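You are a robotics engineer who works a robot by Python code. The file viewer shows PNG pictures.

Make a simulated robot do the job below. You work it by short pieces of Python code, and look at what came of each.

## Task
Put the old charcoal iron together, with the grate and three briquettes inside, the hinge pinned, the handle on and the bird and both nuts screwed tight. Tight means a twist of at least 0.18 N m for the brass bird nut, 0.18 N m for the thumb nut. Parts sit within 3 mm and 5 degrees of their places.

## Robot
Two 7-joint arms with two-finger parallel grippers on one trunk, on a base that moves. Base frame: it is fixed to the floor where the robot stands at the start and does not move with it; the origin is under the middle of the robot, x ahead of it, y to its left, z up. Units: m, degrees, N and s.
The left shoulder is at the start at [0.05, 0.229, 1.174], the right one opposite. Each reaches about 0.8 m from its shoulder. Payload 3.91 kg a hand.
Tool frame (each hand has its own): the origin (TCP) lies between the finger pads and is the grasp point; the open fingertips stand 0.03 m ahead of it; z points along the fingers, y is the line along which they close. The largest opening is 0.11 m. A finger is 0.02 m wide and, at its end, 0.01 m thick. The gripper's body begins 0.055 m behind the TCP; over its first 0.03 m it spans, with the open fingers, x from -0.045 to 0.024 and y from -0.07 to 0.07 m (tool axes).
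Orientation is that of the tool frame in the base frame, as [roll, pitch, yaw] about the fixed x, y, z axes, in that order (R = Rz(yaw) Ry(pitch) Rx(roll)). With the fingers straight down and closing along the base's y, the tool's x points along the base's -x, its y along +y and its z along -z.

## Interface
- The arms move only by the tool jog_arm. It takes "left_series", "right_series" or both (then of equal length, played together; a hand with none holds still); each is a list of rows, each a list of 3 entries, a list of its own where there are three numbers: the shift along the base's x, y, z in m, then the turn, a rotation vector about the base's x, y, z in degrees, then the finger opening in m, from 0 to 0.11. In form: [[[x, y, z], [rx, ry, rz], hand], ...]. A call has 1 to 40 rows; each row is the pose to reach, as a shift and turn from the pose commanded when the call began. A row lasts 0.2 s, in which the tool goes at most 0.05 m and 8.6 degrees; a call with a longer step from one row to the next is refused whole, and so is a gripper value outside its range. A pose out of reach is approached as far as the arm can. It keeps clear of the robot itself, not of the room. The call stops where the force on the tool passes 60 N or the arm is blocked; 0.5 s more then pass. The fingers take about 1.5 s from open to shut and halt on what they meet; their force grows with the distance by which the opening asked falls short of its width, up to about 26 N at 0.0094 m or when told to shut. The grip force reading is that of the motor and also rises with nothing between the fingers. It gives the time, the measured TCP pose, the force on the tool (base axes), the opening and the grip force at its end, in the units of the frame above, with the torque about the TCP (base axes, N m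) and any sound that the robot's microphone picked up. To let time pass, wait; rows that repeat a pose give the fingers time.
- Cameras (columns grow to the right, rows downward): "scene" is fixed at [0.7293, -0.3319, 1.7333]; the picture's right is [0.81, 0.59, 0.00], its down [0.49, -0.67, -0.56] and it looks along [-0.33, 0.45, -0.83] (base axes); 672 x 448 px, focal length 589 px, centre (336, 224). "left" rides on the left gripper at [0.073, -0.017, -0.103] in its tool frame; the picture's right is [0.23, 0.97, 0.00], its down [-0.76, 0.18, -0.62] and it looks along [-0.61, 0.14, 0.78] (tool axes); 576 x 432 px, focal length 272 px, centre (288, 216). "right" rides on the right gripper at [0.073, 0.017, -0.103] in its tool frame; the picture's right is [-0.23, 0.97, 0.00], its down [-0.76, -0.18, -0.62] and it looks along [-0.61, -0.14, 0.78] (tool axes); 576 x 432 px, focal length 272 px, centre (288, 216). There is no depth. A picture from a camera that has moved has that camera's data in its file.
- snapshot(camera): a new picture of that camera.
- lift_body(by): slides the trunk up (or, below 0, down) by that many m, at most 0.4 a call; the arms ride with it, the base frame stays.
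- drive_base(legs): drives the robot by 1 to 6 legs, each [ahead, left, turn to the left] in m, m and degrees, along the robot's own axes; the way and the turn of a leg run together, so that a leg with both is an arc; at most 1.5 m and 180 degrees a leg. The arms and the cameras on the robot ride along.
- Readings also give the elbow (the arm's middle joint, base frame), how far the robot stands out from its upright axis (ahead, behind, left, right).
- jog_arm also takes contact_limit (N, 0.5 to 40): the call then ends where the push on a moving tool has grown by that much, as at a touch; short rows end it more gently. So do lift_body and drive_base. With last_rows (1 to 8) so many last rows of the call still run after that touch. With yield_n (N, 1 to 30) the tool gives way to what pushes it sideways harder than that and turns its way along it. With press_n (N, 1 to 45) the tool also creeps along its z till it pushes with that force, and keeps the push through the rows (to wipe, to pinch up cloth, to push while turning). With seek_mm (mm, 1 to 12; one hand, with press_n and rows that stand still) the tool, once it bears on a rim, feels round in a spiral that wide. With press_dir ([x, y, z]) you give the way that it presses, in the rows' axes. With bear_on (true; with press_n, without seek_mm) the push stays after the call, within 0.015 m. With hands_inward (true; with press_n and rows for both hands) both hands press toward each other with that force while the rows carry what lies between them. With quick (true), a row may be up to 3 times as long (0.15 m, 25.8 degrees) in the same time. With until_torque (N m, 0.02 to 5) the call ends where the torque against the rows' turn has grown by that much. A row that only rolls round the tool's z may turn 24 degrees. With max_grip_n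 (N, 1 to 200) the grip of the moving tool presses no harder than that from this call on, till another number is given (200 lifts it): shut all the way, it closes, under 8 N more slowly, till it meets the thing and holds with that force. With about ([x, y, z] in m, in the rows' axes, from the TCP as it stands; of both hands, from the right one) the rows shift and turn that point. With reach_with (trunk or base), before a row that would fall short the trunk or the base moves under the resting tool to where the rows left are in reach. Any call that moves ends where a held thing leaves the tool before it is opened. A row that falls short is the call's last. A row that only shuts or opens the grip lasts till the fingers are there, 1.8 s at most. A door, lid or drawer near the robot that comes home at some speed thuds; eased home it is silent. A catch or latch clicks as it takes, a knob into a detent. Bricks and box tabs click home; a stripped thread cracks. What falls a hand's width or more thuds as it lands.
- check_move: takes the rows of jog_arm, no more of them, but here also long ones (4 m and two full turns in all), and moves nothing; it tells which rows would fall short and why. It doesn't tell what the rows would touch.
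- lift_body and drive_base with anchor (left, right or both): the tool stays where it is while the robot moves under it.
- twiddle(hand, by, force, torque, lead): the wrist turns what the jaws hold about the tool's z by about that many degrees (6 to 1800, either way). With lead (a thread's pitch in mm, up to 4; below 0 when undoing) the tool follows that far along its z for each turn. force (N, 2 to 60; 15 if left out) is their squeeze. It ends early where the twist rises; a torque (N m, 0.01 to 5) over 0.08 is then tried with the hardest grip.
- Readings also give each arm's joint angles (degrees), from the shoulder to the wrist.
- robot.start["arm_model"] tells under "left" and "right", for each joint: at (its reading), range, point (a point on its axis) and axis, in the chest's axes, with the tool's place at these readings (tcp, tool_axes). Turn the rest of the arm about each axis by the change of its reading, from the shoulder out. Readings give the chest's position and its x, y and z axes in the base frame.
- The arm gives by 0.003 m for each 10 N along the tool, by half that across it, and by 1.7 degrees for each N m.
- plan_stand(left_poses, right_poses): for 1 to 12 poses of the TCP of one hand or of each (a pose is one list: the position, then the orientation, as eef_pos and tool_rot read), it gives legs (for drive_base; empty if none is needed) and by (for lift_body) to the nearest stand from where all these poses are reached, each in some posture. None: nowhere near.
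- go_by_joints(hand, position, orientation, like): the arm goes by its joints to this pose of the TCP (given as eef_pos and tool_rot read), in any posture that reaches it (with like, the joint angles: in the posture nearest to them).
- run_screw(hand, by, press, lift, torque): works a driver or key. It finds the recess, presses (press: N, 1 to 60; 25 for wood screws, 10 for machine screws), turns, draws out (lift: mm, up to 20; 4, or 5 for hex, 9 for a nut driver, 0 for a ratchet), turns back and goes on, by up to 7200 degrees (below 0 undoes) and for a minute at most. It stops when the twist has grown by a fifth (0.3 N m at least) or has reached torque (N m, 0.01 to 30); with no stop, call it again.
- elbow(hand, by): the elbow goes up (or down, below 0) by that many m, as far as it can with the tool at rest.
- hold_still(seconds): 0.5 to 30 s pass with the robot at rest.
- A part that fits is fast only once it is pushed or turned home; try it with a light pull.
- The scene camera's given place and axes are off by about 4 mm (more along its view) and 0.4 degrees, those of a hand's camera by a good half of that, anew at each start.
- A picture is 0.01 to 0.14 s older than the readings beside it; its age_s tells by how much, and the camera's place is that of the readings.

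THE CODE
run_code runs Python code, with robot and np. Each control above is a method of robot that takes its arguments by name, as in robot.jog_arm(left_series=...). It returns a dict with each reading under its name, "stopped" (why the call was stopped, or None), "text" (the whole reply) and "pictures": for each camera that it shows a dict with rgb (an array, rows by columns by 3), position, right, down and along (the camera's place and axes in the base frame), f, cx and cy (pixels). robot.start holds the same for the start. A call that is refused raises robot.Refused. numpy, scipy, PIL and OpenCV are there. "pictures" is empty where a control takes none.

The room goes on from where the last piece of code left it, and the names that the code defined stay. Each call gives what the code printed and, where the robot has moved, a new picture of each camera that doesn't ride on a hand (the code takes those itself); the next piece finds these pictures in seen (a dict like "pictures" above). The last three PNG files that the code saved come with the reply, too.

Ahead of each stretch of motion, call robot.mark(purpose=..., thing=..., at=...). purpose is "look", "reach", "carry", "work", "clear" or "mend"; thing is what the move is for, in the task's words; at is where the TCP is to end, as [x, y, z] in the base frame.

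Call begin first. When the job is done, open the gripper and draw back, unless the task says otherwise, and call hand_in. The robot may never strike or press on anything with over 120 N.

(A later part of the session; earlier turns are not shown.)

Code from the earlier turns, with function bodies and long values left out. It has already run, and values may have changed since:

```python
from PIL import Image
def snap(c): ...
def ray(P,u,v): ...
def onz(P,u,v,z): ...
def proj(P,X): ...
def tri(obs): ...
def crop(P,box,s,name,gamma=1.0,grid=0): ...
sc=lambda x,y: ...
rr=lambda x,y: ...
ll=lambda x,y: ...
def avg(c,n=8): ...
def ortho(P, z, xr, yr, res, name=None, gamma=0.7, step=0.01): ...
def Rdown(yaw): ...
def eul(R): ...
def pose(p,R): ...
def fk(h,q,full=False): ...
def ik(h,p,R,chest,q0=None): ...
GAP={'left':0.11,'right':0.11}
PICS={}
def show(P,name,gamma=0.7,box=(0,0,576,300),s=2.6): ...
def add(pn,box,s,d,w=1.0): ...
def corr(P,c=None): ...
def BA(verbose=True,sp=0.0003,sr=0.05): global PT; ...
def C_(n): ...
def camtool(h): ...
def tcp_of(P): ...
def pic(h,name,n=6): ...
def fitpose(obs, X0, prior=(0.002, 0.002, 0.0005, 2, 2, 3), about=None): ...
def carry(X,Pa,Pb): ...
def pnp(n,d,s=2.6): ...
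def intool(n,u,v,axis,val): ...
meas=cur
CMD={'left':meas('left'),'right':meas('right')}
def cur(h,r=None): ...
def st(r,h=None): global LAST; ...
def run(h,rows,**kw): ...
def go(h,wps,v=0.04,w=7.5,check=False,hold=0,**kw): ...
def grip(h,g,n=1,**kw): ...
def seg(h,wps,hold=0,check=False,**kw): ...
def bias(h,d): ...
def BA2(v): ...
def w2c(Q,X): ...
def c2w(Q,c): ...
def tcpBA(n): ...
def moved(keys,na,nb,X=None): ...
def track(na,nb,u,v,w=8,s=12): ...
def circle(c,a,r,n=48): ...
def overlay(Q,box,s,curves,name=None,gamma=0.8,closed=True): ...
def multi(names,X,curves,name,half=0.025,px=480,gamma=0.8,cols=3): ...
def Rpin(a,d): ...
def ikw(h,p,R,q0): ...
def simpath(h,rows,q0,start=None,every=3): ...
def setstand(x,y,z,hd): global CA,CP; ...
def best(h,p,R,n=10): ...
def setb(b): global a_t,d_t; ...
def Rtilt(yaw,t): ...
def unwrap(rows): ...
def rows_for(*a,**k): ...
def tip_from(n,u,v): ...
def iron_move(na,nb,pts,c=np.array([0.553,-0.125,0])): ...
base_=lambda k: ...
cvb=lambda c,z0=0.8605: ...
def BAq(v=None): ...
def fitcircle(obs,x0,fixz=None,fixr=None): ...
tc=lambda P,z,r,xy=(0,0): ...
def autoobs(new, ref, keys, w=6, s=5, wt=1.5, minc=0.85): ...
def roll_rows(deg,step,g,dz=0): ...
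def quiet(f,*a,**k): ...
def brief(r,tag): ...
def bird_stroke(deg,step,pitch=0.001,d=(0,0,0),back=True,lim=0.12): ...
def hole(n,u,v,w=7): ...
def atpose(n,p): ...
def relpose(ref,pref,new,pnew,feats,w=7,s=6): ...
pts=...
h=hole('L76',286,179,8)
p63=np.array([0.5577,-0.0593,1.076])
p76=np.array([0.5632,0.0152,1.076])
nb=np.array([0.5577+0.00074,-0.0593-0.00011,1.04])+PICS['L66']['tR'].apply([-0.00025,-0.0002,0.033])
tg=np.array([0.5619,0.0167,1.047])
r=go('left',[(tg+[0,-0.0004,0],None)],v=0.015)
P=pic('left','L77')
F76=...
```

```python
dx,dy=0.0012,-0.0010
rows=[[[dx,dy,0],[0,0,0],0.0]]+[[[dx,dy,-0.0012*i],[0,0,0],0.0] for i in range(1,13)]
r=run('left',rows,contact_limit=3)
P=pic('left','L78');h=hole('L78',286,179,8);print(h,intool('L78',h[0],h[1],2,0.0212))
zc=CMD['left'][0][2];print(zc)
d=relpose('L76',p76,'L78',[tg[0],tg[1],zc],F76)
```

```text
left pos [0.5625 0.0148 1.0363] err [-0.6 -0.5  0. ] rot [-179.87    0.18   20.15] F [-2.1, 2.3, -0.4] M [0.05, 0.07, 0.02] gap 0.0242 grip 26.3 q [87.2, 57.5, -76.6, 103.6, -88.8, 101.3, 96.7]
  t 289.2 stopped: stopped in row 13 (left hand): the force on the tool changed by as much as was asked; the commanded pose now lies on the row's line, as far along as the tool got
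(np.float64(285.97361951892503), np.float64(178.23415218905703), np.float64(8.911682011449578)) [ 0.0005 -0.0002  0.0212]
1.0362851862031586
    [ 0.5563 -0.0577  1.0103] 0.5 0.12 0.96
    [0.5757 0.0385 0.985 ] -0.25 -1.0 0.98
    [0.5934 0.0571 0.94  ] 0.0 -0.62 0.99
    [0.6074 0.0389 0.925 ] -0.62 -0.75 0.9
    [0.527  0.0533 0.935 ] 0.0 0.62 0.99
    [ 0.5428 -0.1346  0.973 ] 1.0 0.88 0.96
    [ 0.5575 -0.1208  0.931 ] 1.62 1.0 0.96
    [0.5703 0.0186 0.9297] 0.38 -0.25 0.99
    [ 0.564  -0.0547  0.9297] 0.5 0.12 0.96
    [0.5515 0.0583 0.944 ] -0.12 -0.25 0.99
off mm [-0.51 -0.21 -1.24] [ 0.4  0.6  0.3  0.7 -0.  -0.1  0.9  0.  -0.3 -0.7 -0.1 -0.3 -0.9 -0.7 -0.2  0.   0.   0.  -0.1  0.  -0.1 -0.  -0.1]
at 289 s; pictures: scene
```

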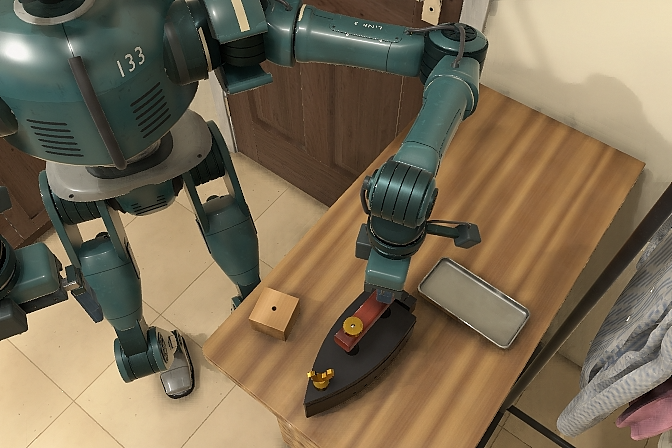

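```python
robot.mark(purpose='work',thing='second thumb nut',at=[0.5628,0.0152,1.033])
rows=roll_rows(-230,16,0.0);n=len(rows)
for i,x in enumerate(rows): t=(i+1)/n;x[0]=[-0.0004+0.0008*t,0.0004+0.0012*t,0]
r=run('left',rows,press_n=4,until_torque=0.15)
P=pic('left','L79');h=hole('L79',286,179,8);print(h,intool('L79',h[0],h[1],2,0.0212))
show(P,'l79.png');print(r['left_eef_pos'])
```

```text
left pos [0.5627 0.0143 1.0363] err [-0.8 -2.6  0. ] rot [-179.82    0.13  150.39] F [-3.0, -0.5, 3.1] M [0.1, 0.06, 0.01] gap 0.0242 grip 25.7 q [83.2, 57.3, -71.5, 103.7, -90.5, 103.1, -133.2]
  t 292.8 stopped: None
(np.float64(285.958626759526), np.float64(178.22405164431936), np.float64(9.00506256076263)) [ 0.0005 -0.0002  0.0212]
[0.5622, 0.015, 1.0348]
at 293 s; pictures: scene, l79.png
```

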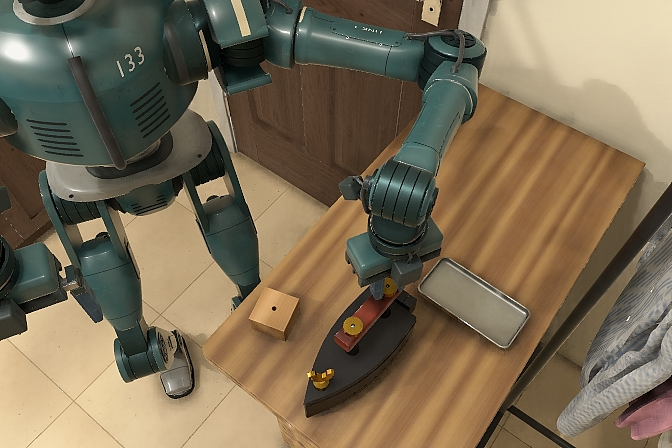

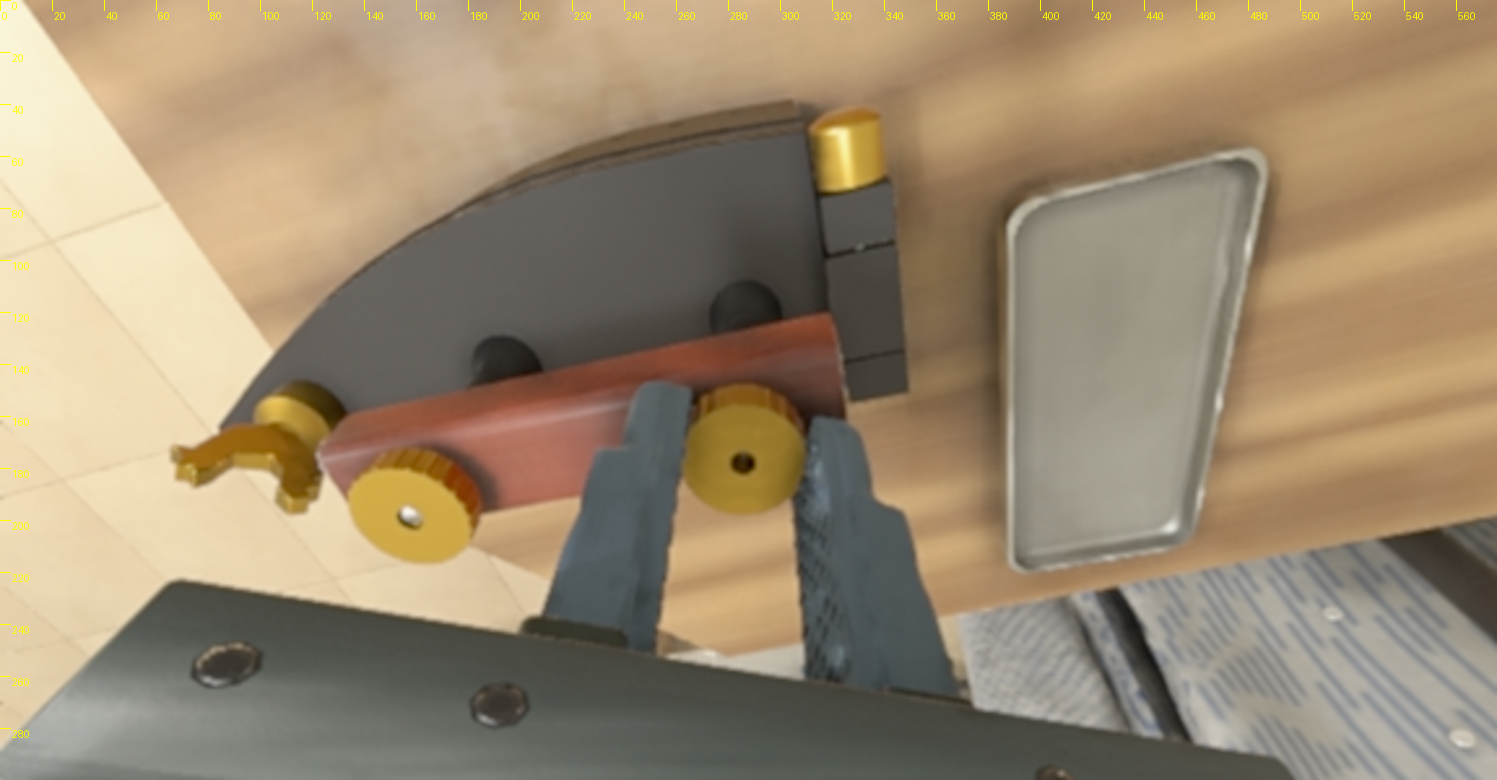

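```python
r=run('left',[[[-0.0005,0,0.0019],[0,0,0],0.0]]+[[[-0.0005,0,0.0038],[0,0,0],0.0]]*3)
print(r['left_eef_pos'])
if r['left_mean force'][2]<-3:
    d=[-0.0006,-0.0004,-0.0022]
    rows=[[[0,0,-0.0016],[0,0,0],0.0],[[0,0,-0.0016],[0,0,0],0.034]]+[[d,x[1],0.034] for x in roll_rows(180,22.5,0.034)]
    r=run('left',rows)
    P=pic('left','L80');h=hole('L80',286,179,8);print(h,intool('L80',h[0],h[1],2,0.0212))
    overlay(corr(P),(230,130,340,220),10,[tc(P,0.0212,0.013),tc(P,0.0212,0.0025),tc(P,0.0292,0.013)],'o.png',0.8)
    print(r['left_eef_pos'])
```

```text
left pos [0.5626 0.0161 1.0355] err [-0.4 -0.8 -4.6] rot [-179.85   -0.    150.01] F [-2.5, -1.9, -3.9] M [-0.02, 0.01, 0.0] gap 0.0242 grip 25.6 q [83.3, 57.2, -71.5, 103.7, -90.4, 103.2, -133.5]
  t 293.8 stopped: None
  > left_mean force: [-2.43, -1.24, -4.46]
  > right_mean force: [0.22, 0.04, -0.13]
[0.5623, 0.0149, 1.0348]
left pos [0.5627 0.0156 1.0351] err [ 0.3 -0.9 -2.8] rot [179.94   0.16 -29.65] F [0.4, -0.2, -1.1] M [-0.01, -0.01, 0.0] gap 0.0344 grip 0.1 q [83.0, 57.0, -71.0, 103.6, -90.6, 103.7, 47.0]
  t 296.3 stopped: None
(np.float64(285.56131490707946), np.float64(178.8101576290629), np.float64(9.230852431120097)) [ 0.0001 -0.0003  0.0212]
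[0.5622, 0.0147, 1.035]
at 296 s; pictures: scene, o.png
```

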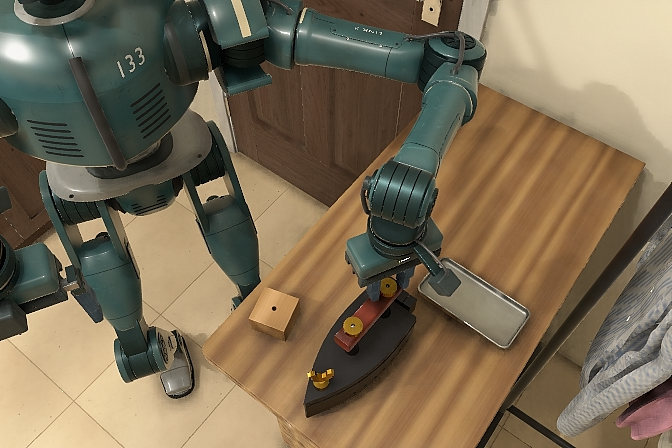

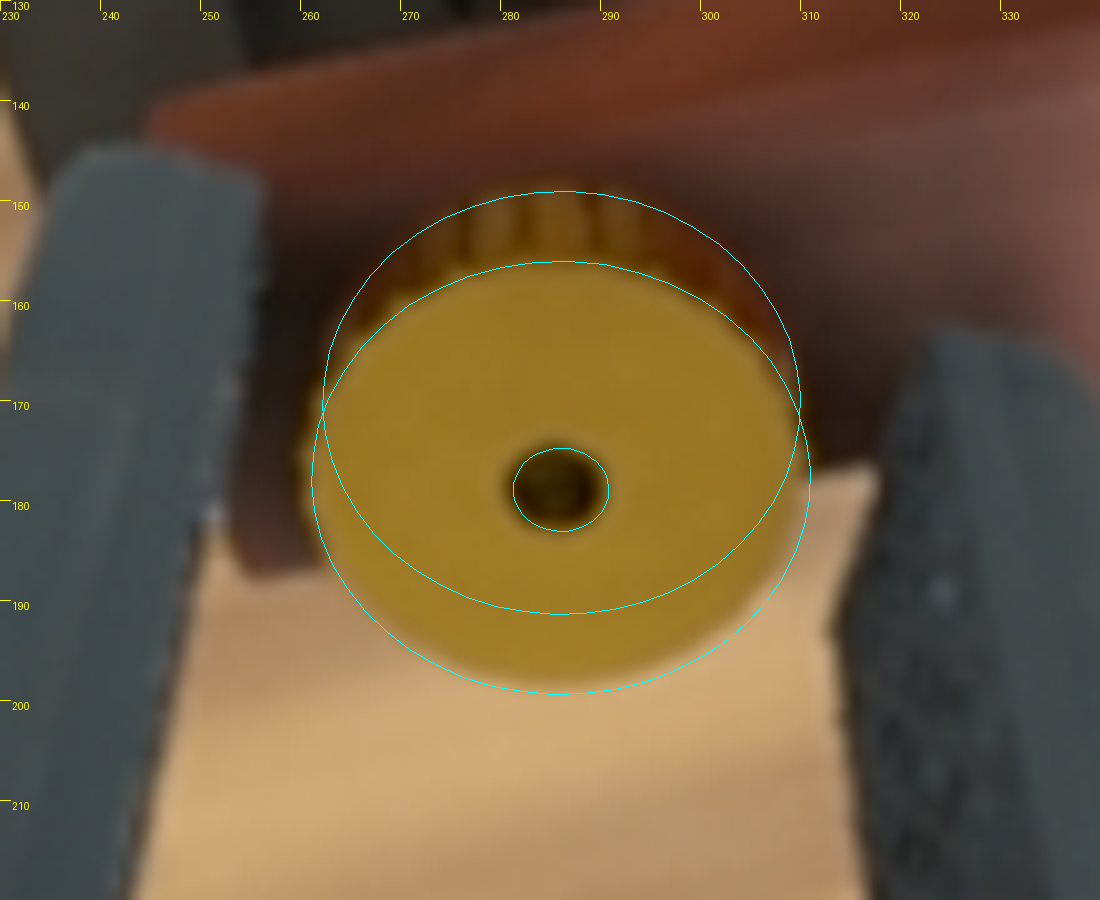

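```python
r=robot.twiddle(hand='left',by=1800,force=15,torque=0.33,lead=0.9);st(r,'left');print(r['left_eef_pos'])
P=pic('left','L81');show(P,'l81.png');h=hole('L81',286,179,8);print(h,intool('L81',h[0],h[1],2,0.0212))
```

```text
left pos [0.5628 0.0166 1.0326] err [ 0.4  0.1 -5.3] rot [179.91   0.57 -68.53] F [0.4, 0.2, -0.5] M [0.0, -0.01, 0.0] gap 0.039 grip 0.0 q [69.8, 52.9, -53.7, 103.5, -97.5, 112.4, 7.2]
  t 353.3 stopped: the twist at the wrist rose to the torque asked for
  > left_mean force: [0.34, 0.37, 0.06]
  > right_mean force: [0.02, 0.09, 0.4]
  > fingers rolled: 1314.0
  > strokes: 10
  > stopped: the twist at the wrist rose to the torque asked for
[0.5625, 0.0147, 1.0332]
(np.float64(286.00437574563824), np.float64(177.88127837428834), np.float64(9.478453307179874)) [ 0.0007 -0.0002  0.0212]
at 353 s; pictures: scene, l81.png
```

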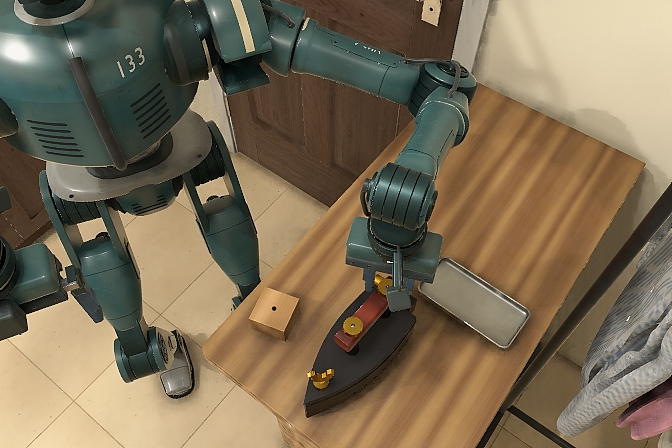

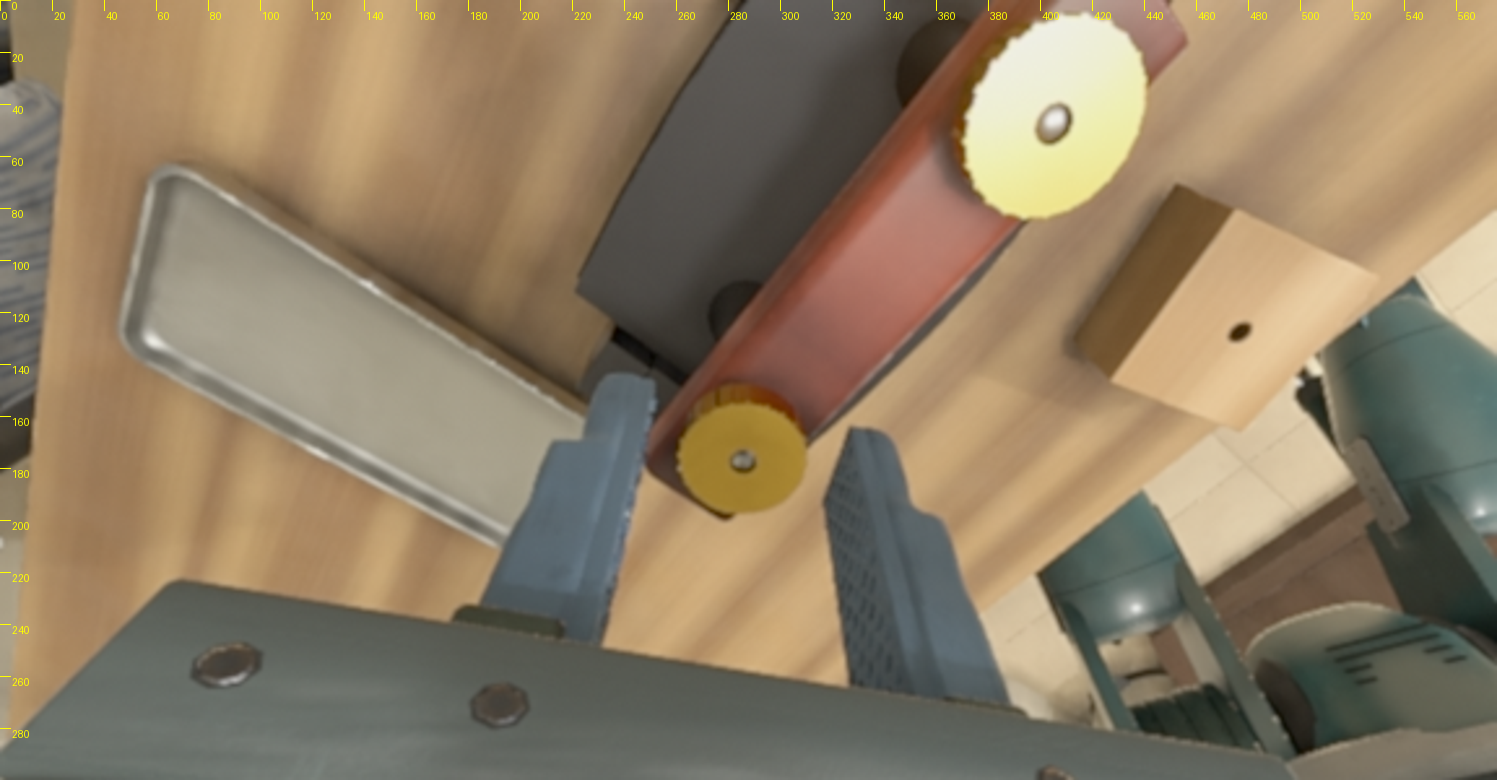

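```python
CMD['left']=meas('left');GAP['left']=0.039;p0=CMD['left'][0]
wps=[(p0+[0,0,0.04],None,0.06),((0.535,0.06,1.125),None,0.08),((0.47,0.15,1.15),None,0.09)]
go('left',wps,check=True)
robot.mark(purpose='clear',thing='charcoal iron',at=[0.47,0.15,1.15])
r=go('left',wps);st(r,'right')
P=pic('left','L82');show(P,'l82.png');S=pic('scene','S82');crop(S,(270,250,470,430),6,'s82.png',0.7)
TM3=iron_move('S60','S82',pts[1:])
Image.fromarray(np.hstack([PICS['S0']['rgb'],S['rgb']]).astype(np.uint8)).save('cmp.png')
```

```text
7 every row is in reach
left pos [0.4711 0.1491 1.1482] err [ 1.1 -0.9 -1.8] rot [179.79   0.48 -68.7 ] F [0.5, 0.1, -0.5] M [-0.06, 0.03, 0.02] gap 0.0884 grip 0.0 q [120.8, 81.6, -87.4, 122.6, -66.6, 115.2, 8.3]
  t 355.2 stopped: None
right pos [ 0.306  -0.3119  1.1417] err [ 0.  -0.4 -0.1] rot [179.87   0.03 149.21] F [0.0, -0.3, 0.1] M [0.01, 0.02, -0.05] gap 0.1099 grip 0.1 q [100.4, 35.8, -72.3, 107.1, -74.1, 109.8, -104.5]
  t 355.2 stopped: None
move [-0.02 -0.09] -0.04 [ 0.3  0.3 -0.1 -0.2 -0.1  0.   0.1  0.  -0.1  0.1 -0.1 -0.1  0.  -0.2]
at 355 s; pictures: scene, l82.png, s82.png, cmp.png
```

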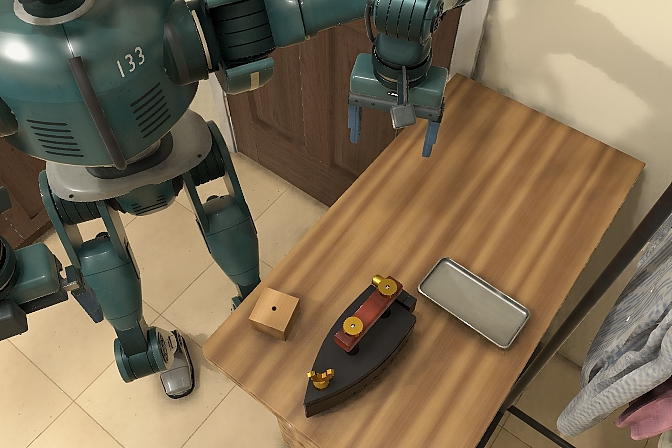

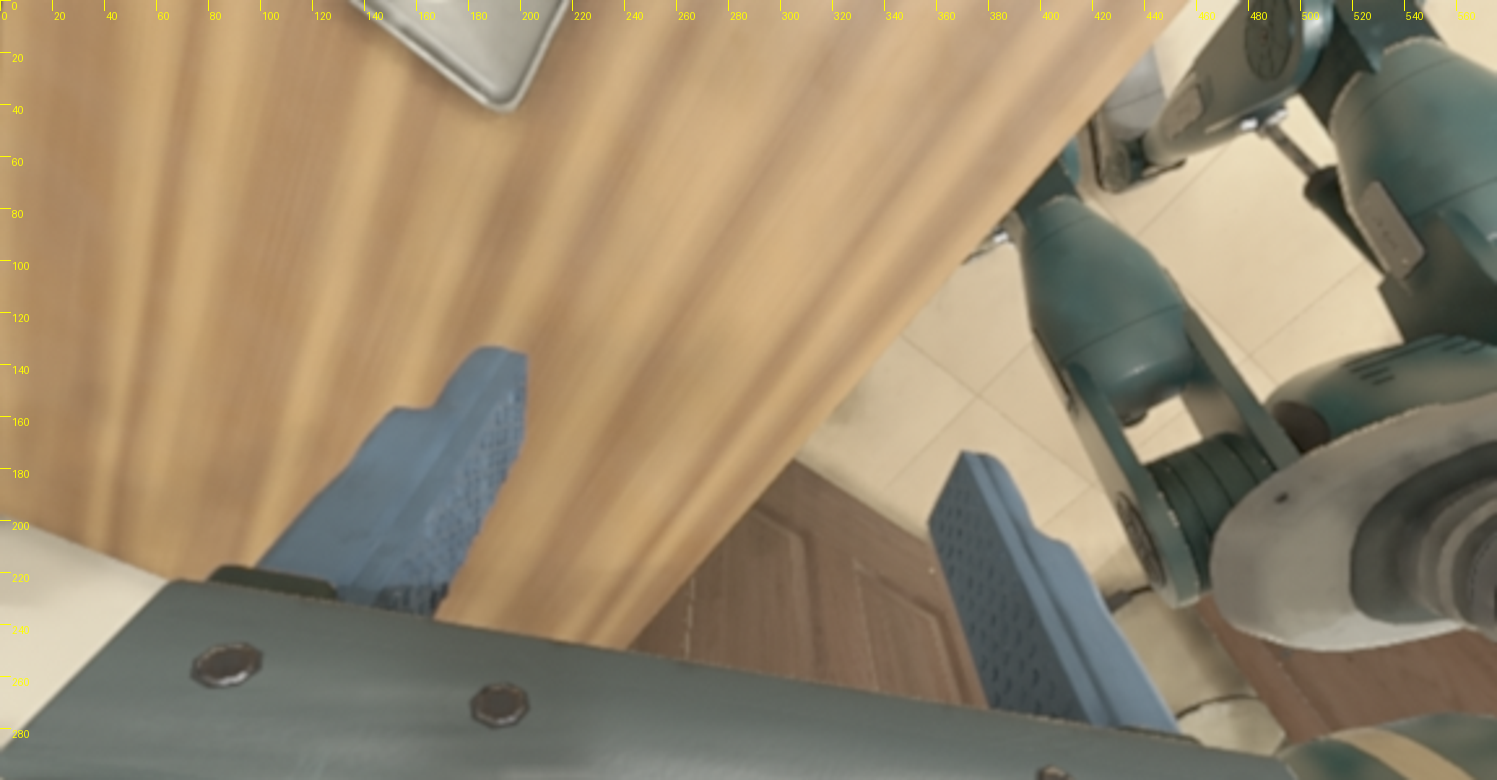

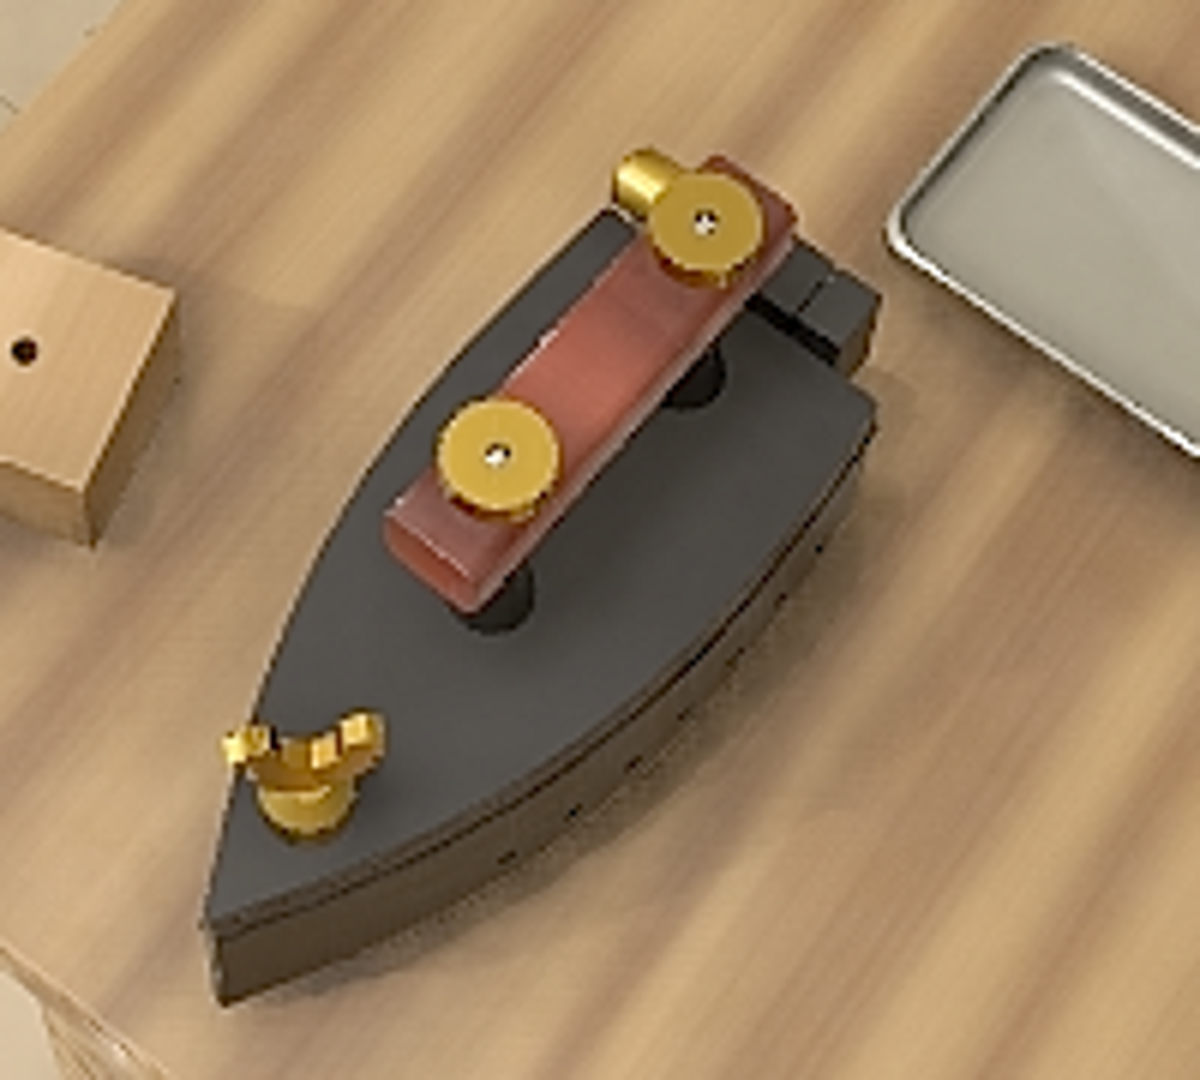

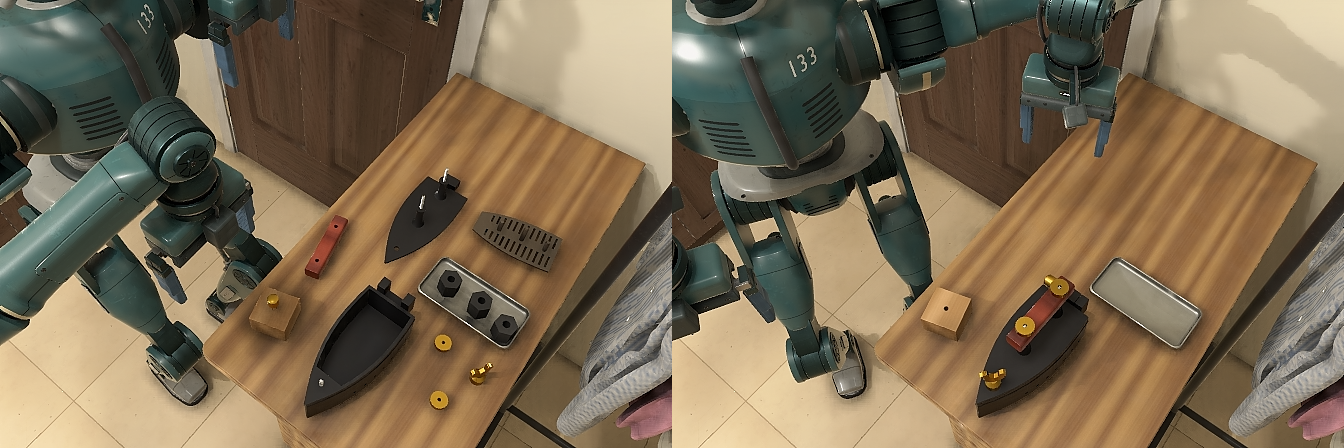

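Request:
hand_in()

```text
Handed in.
```

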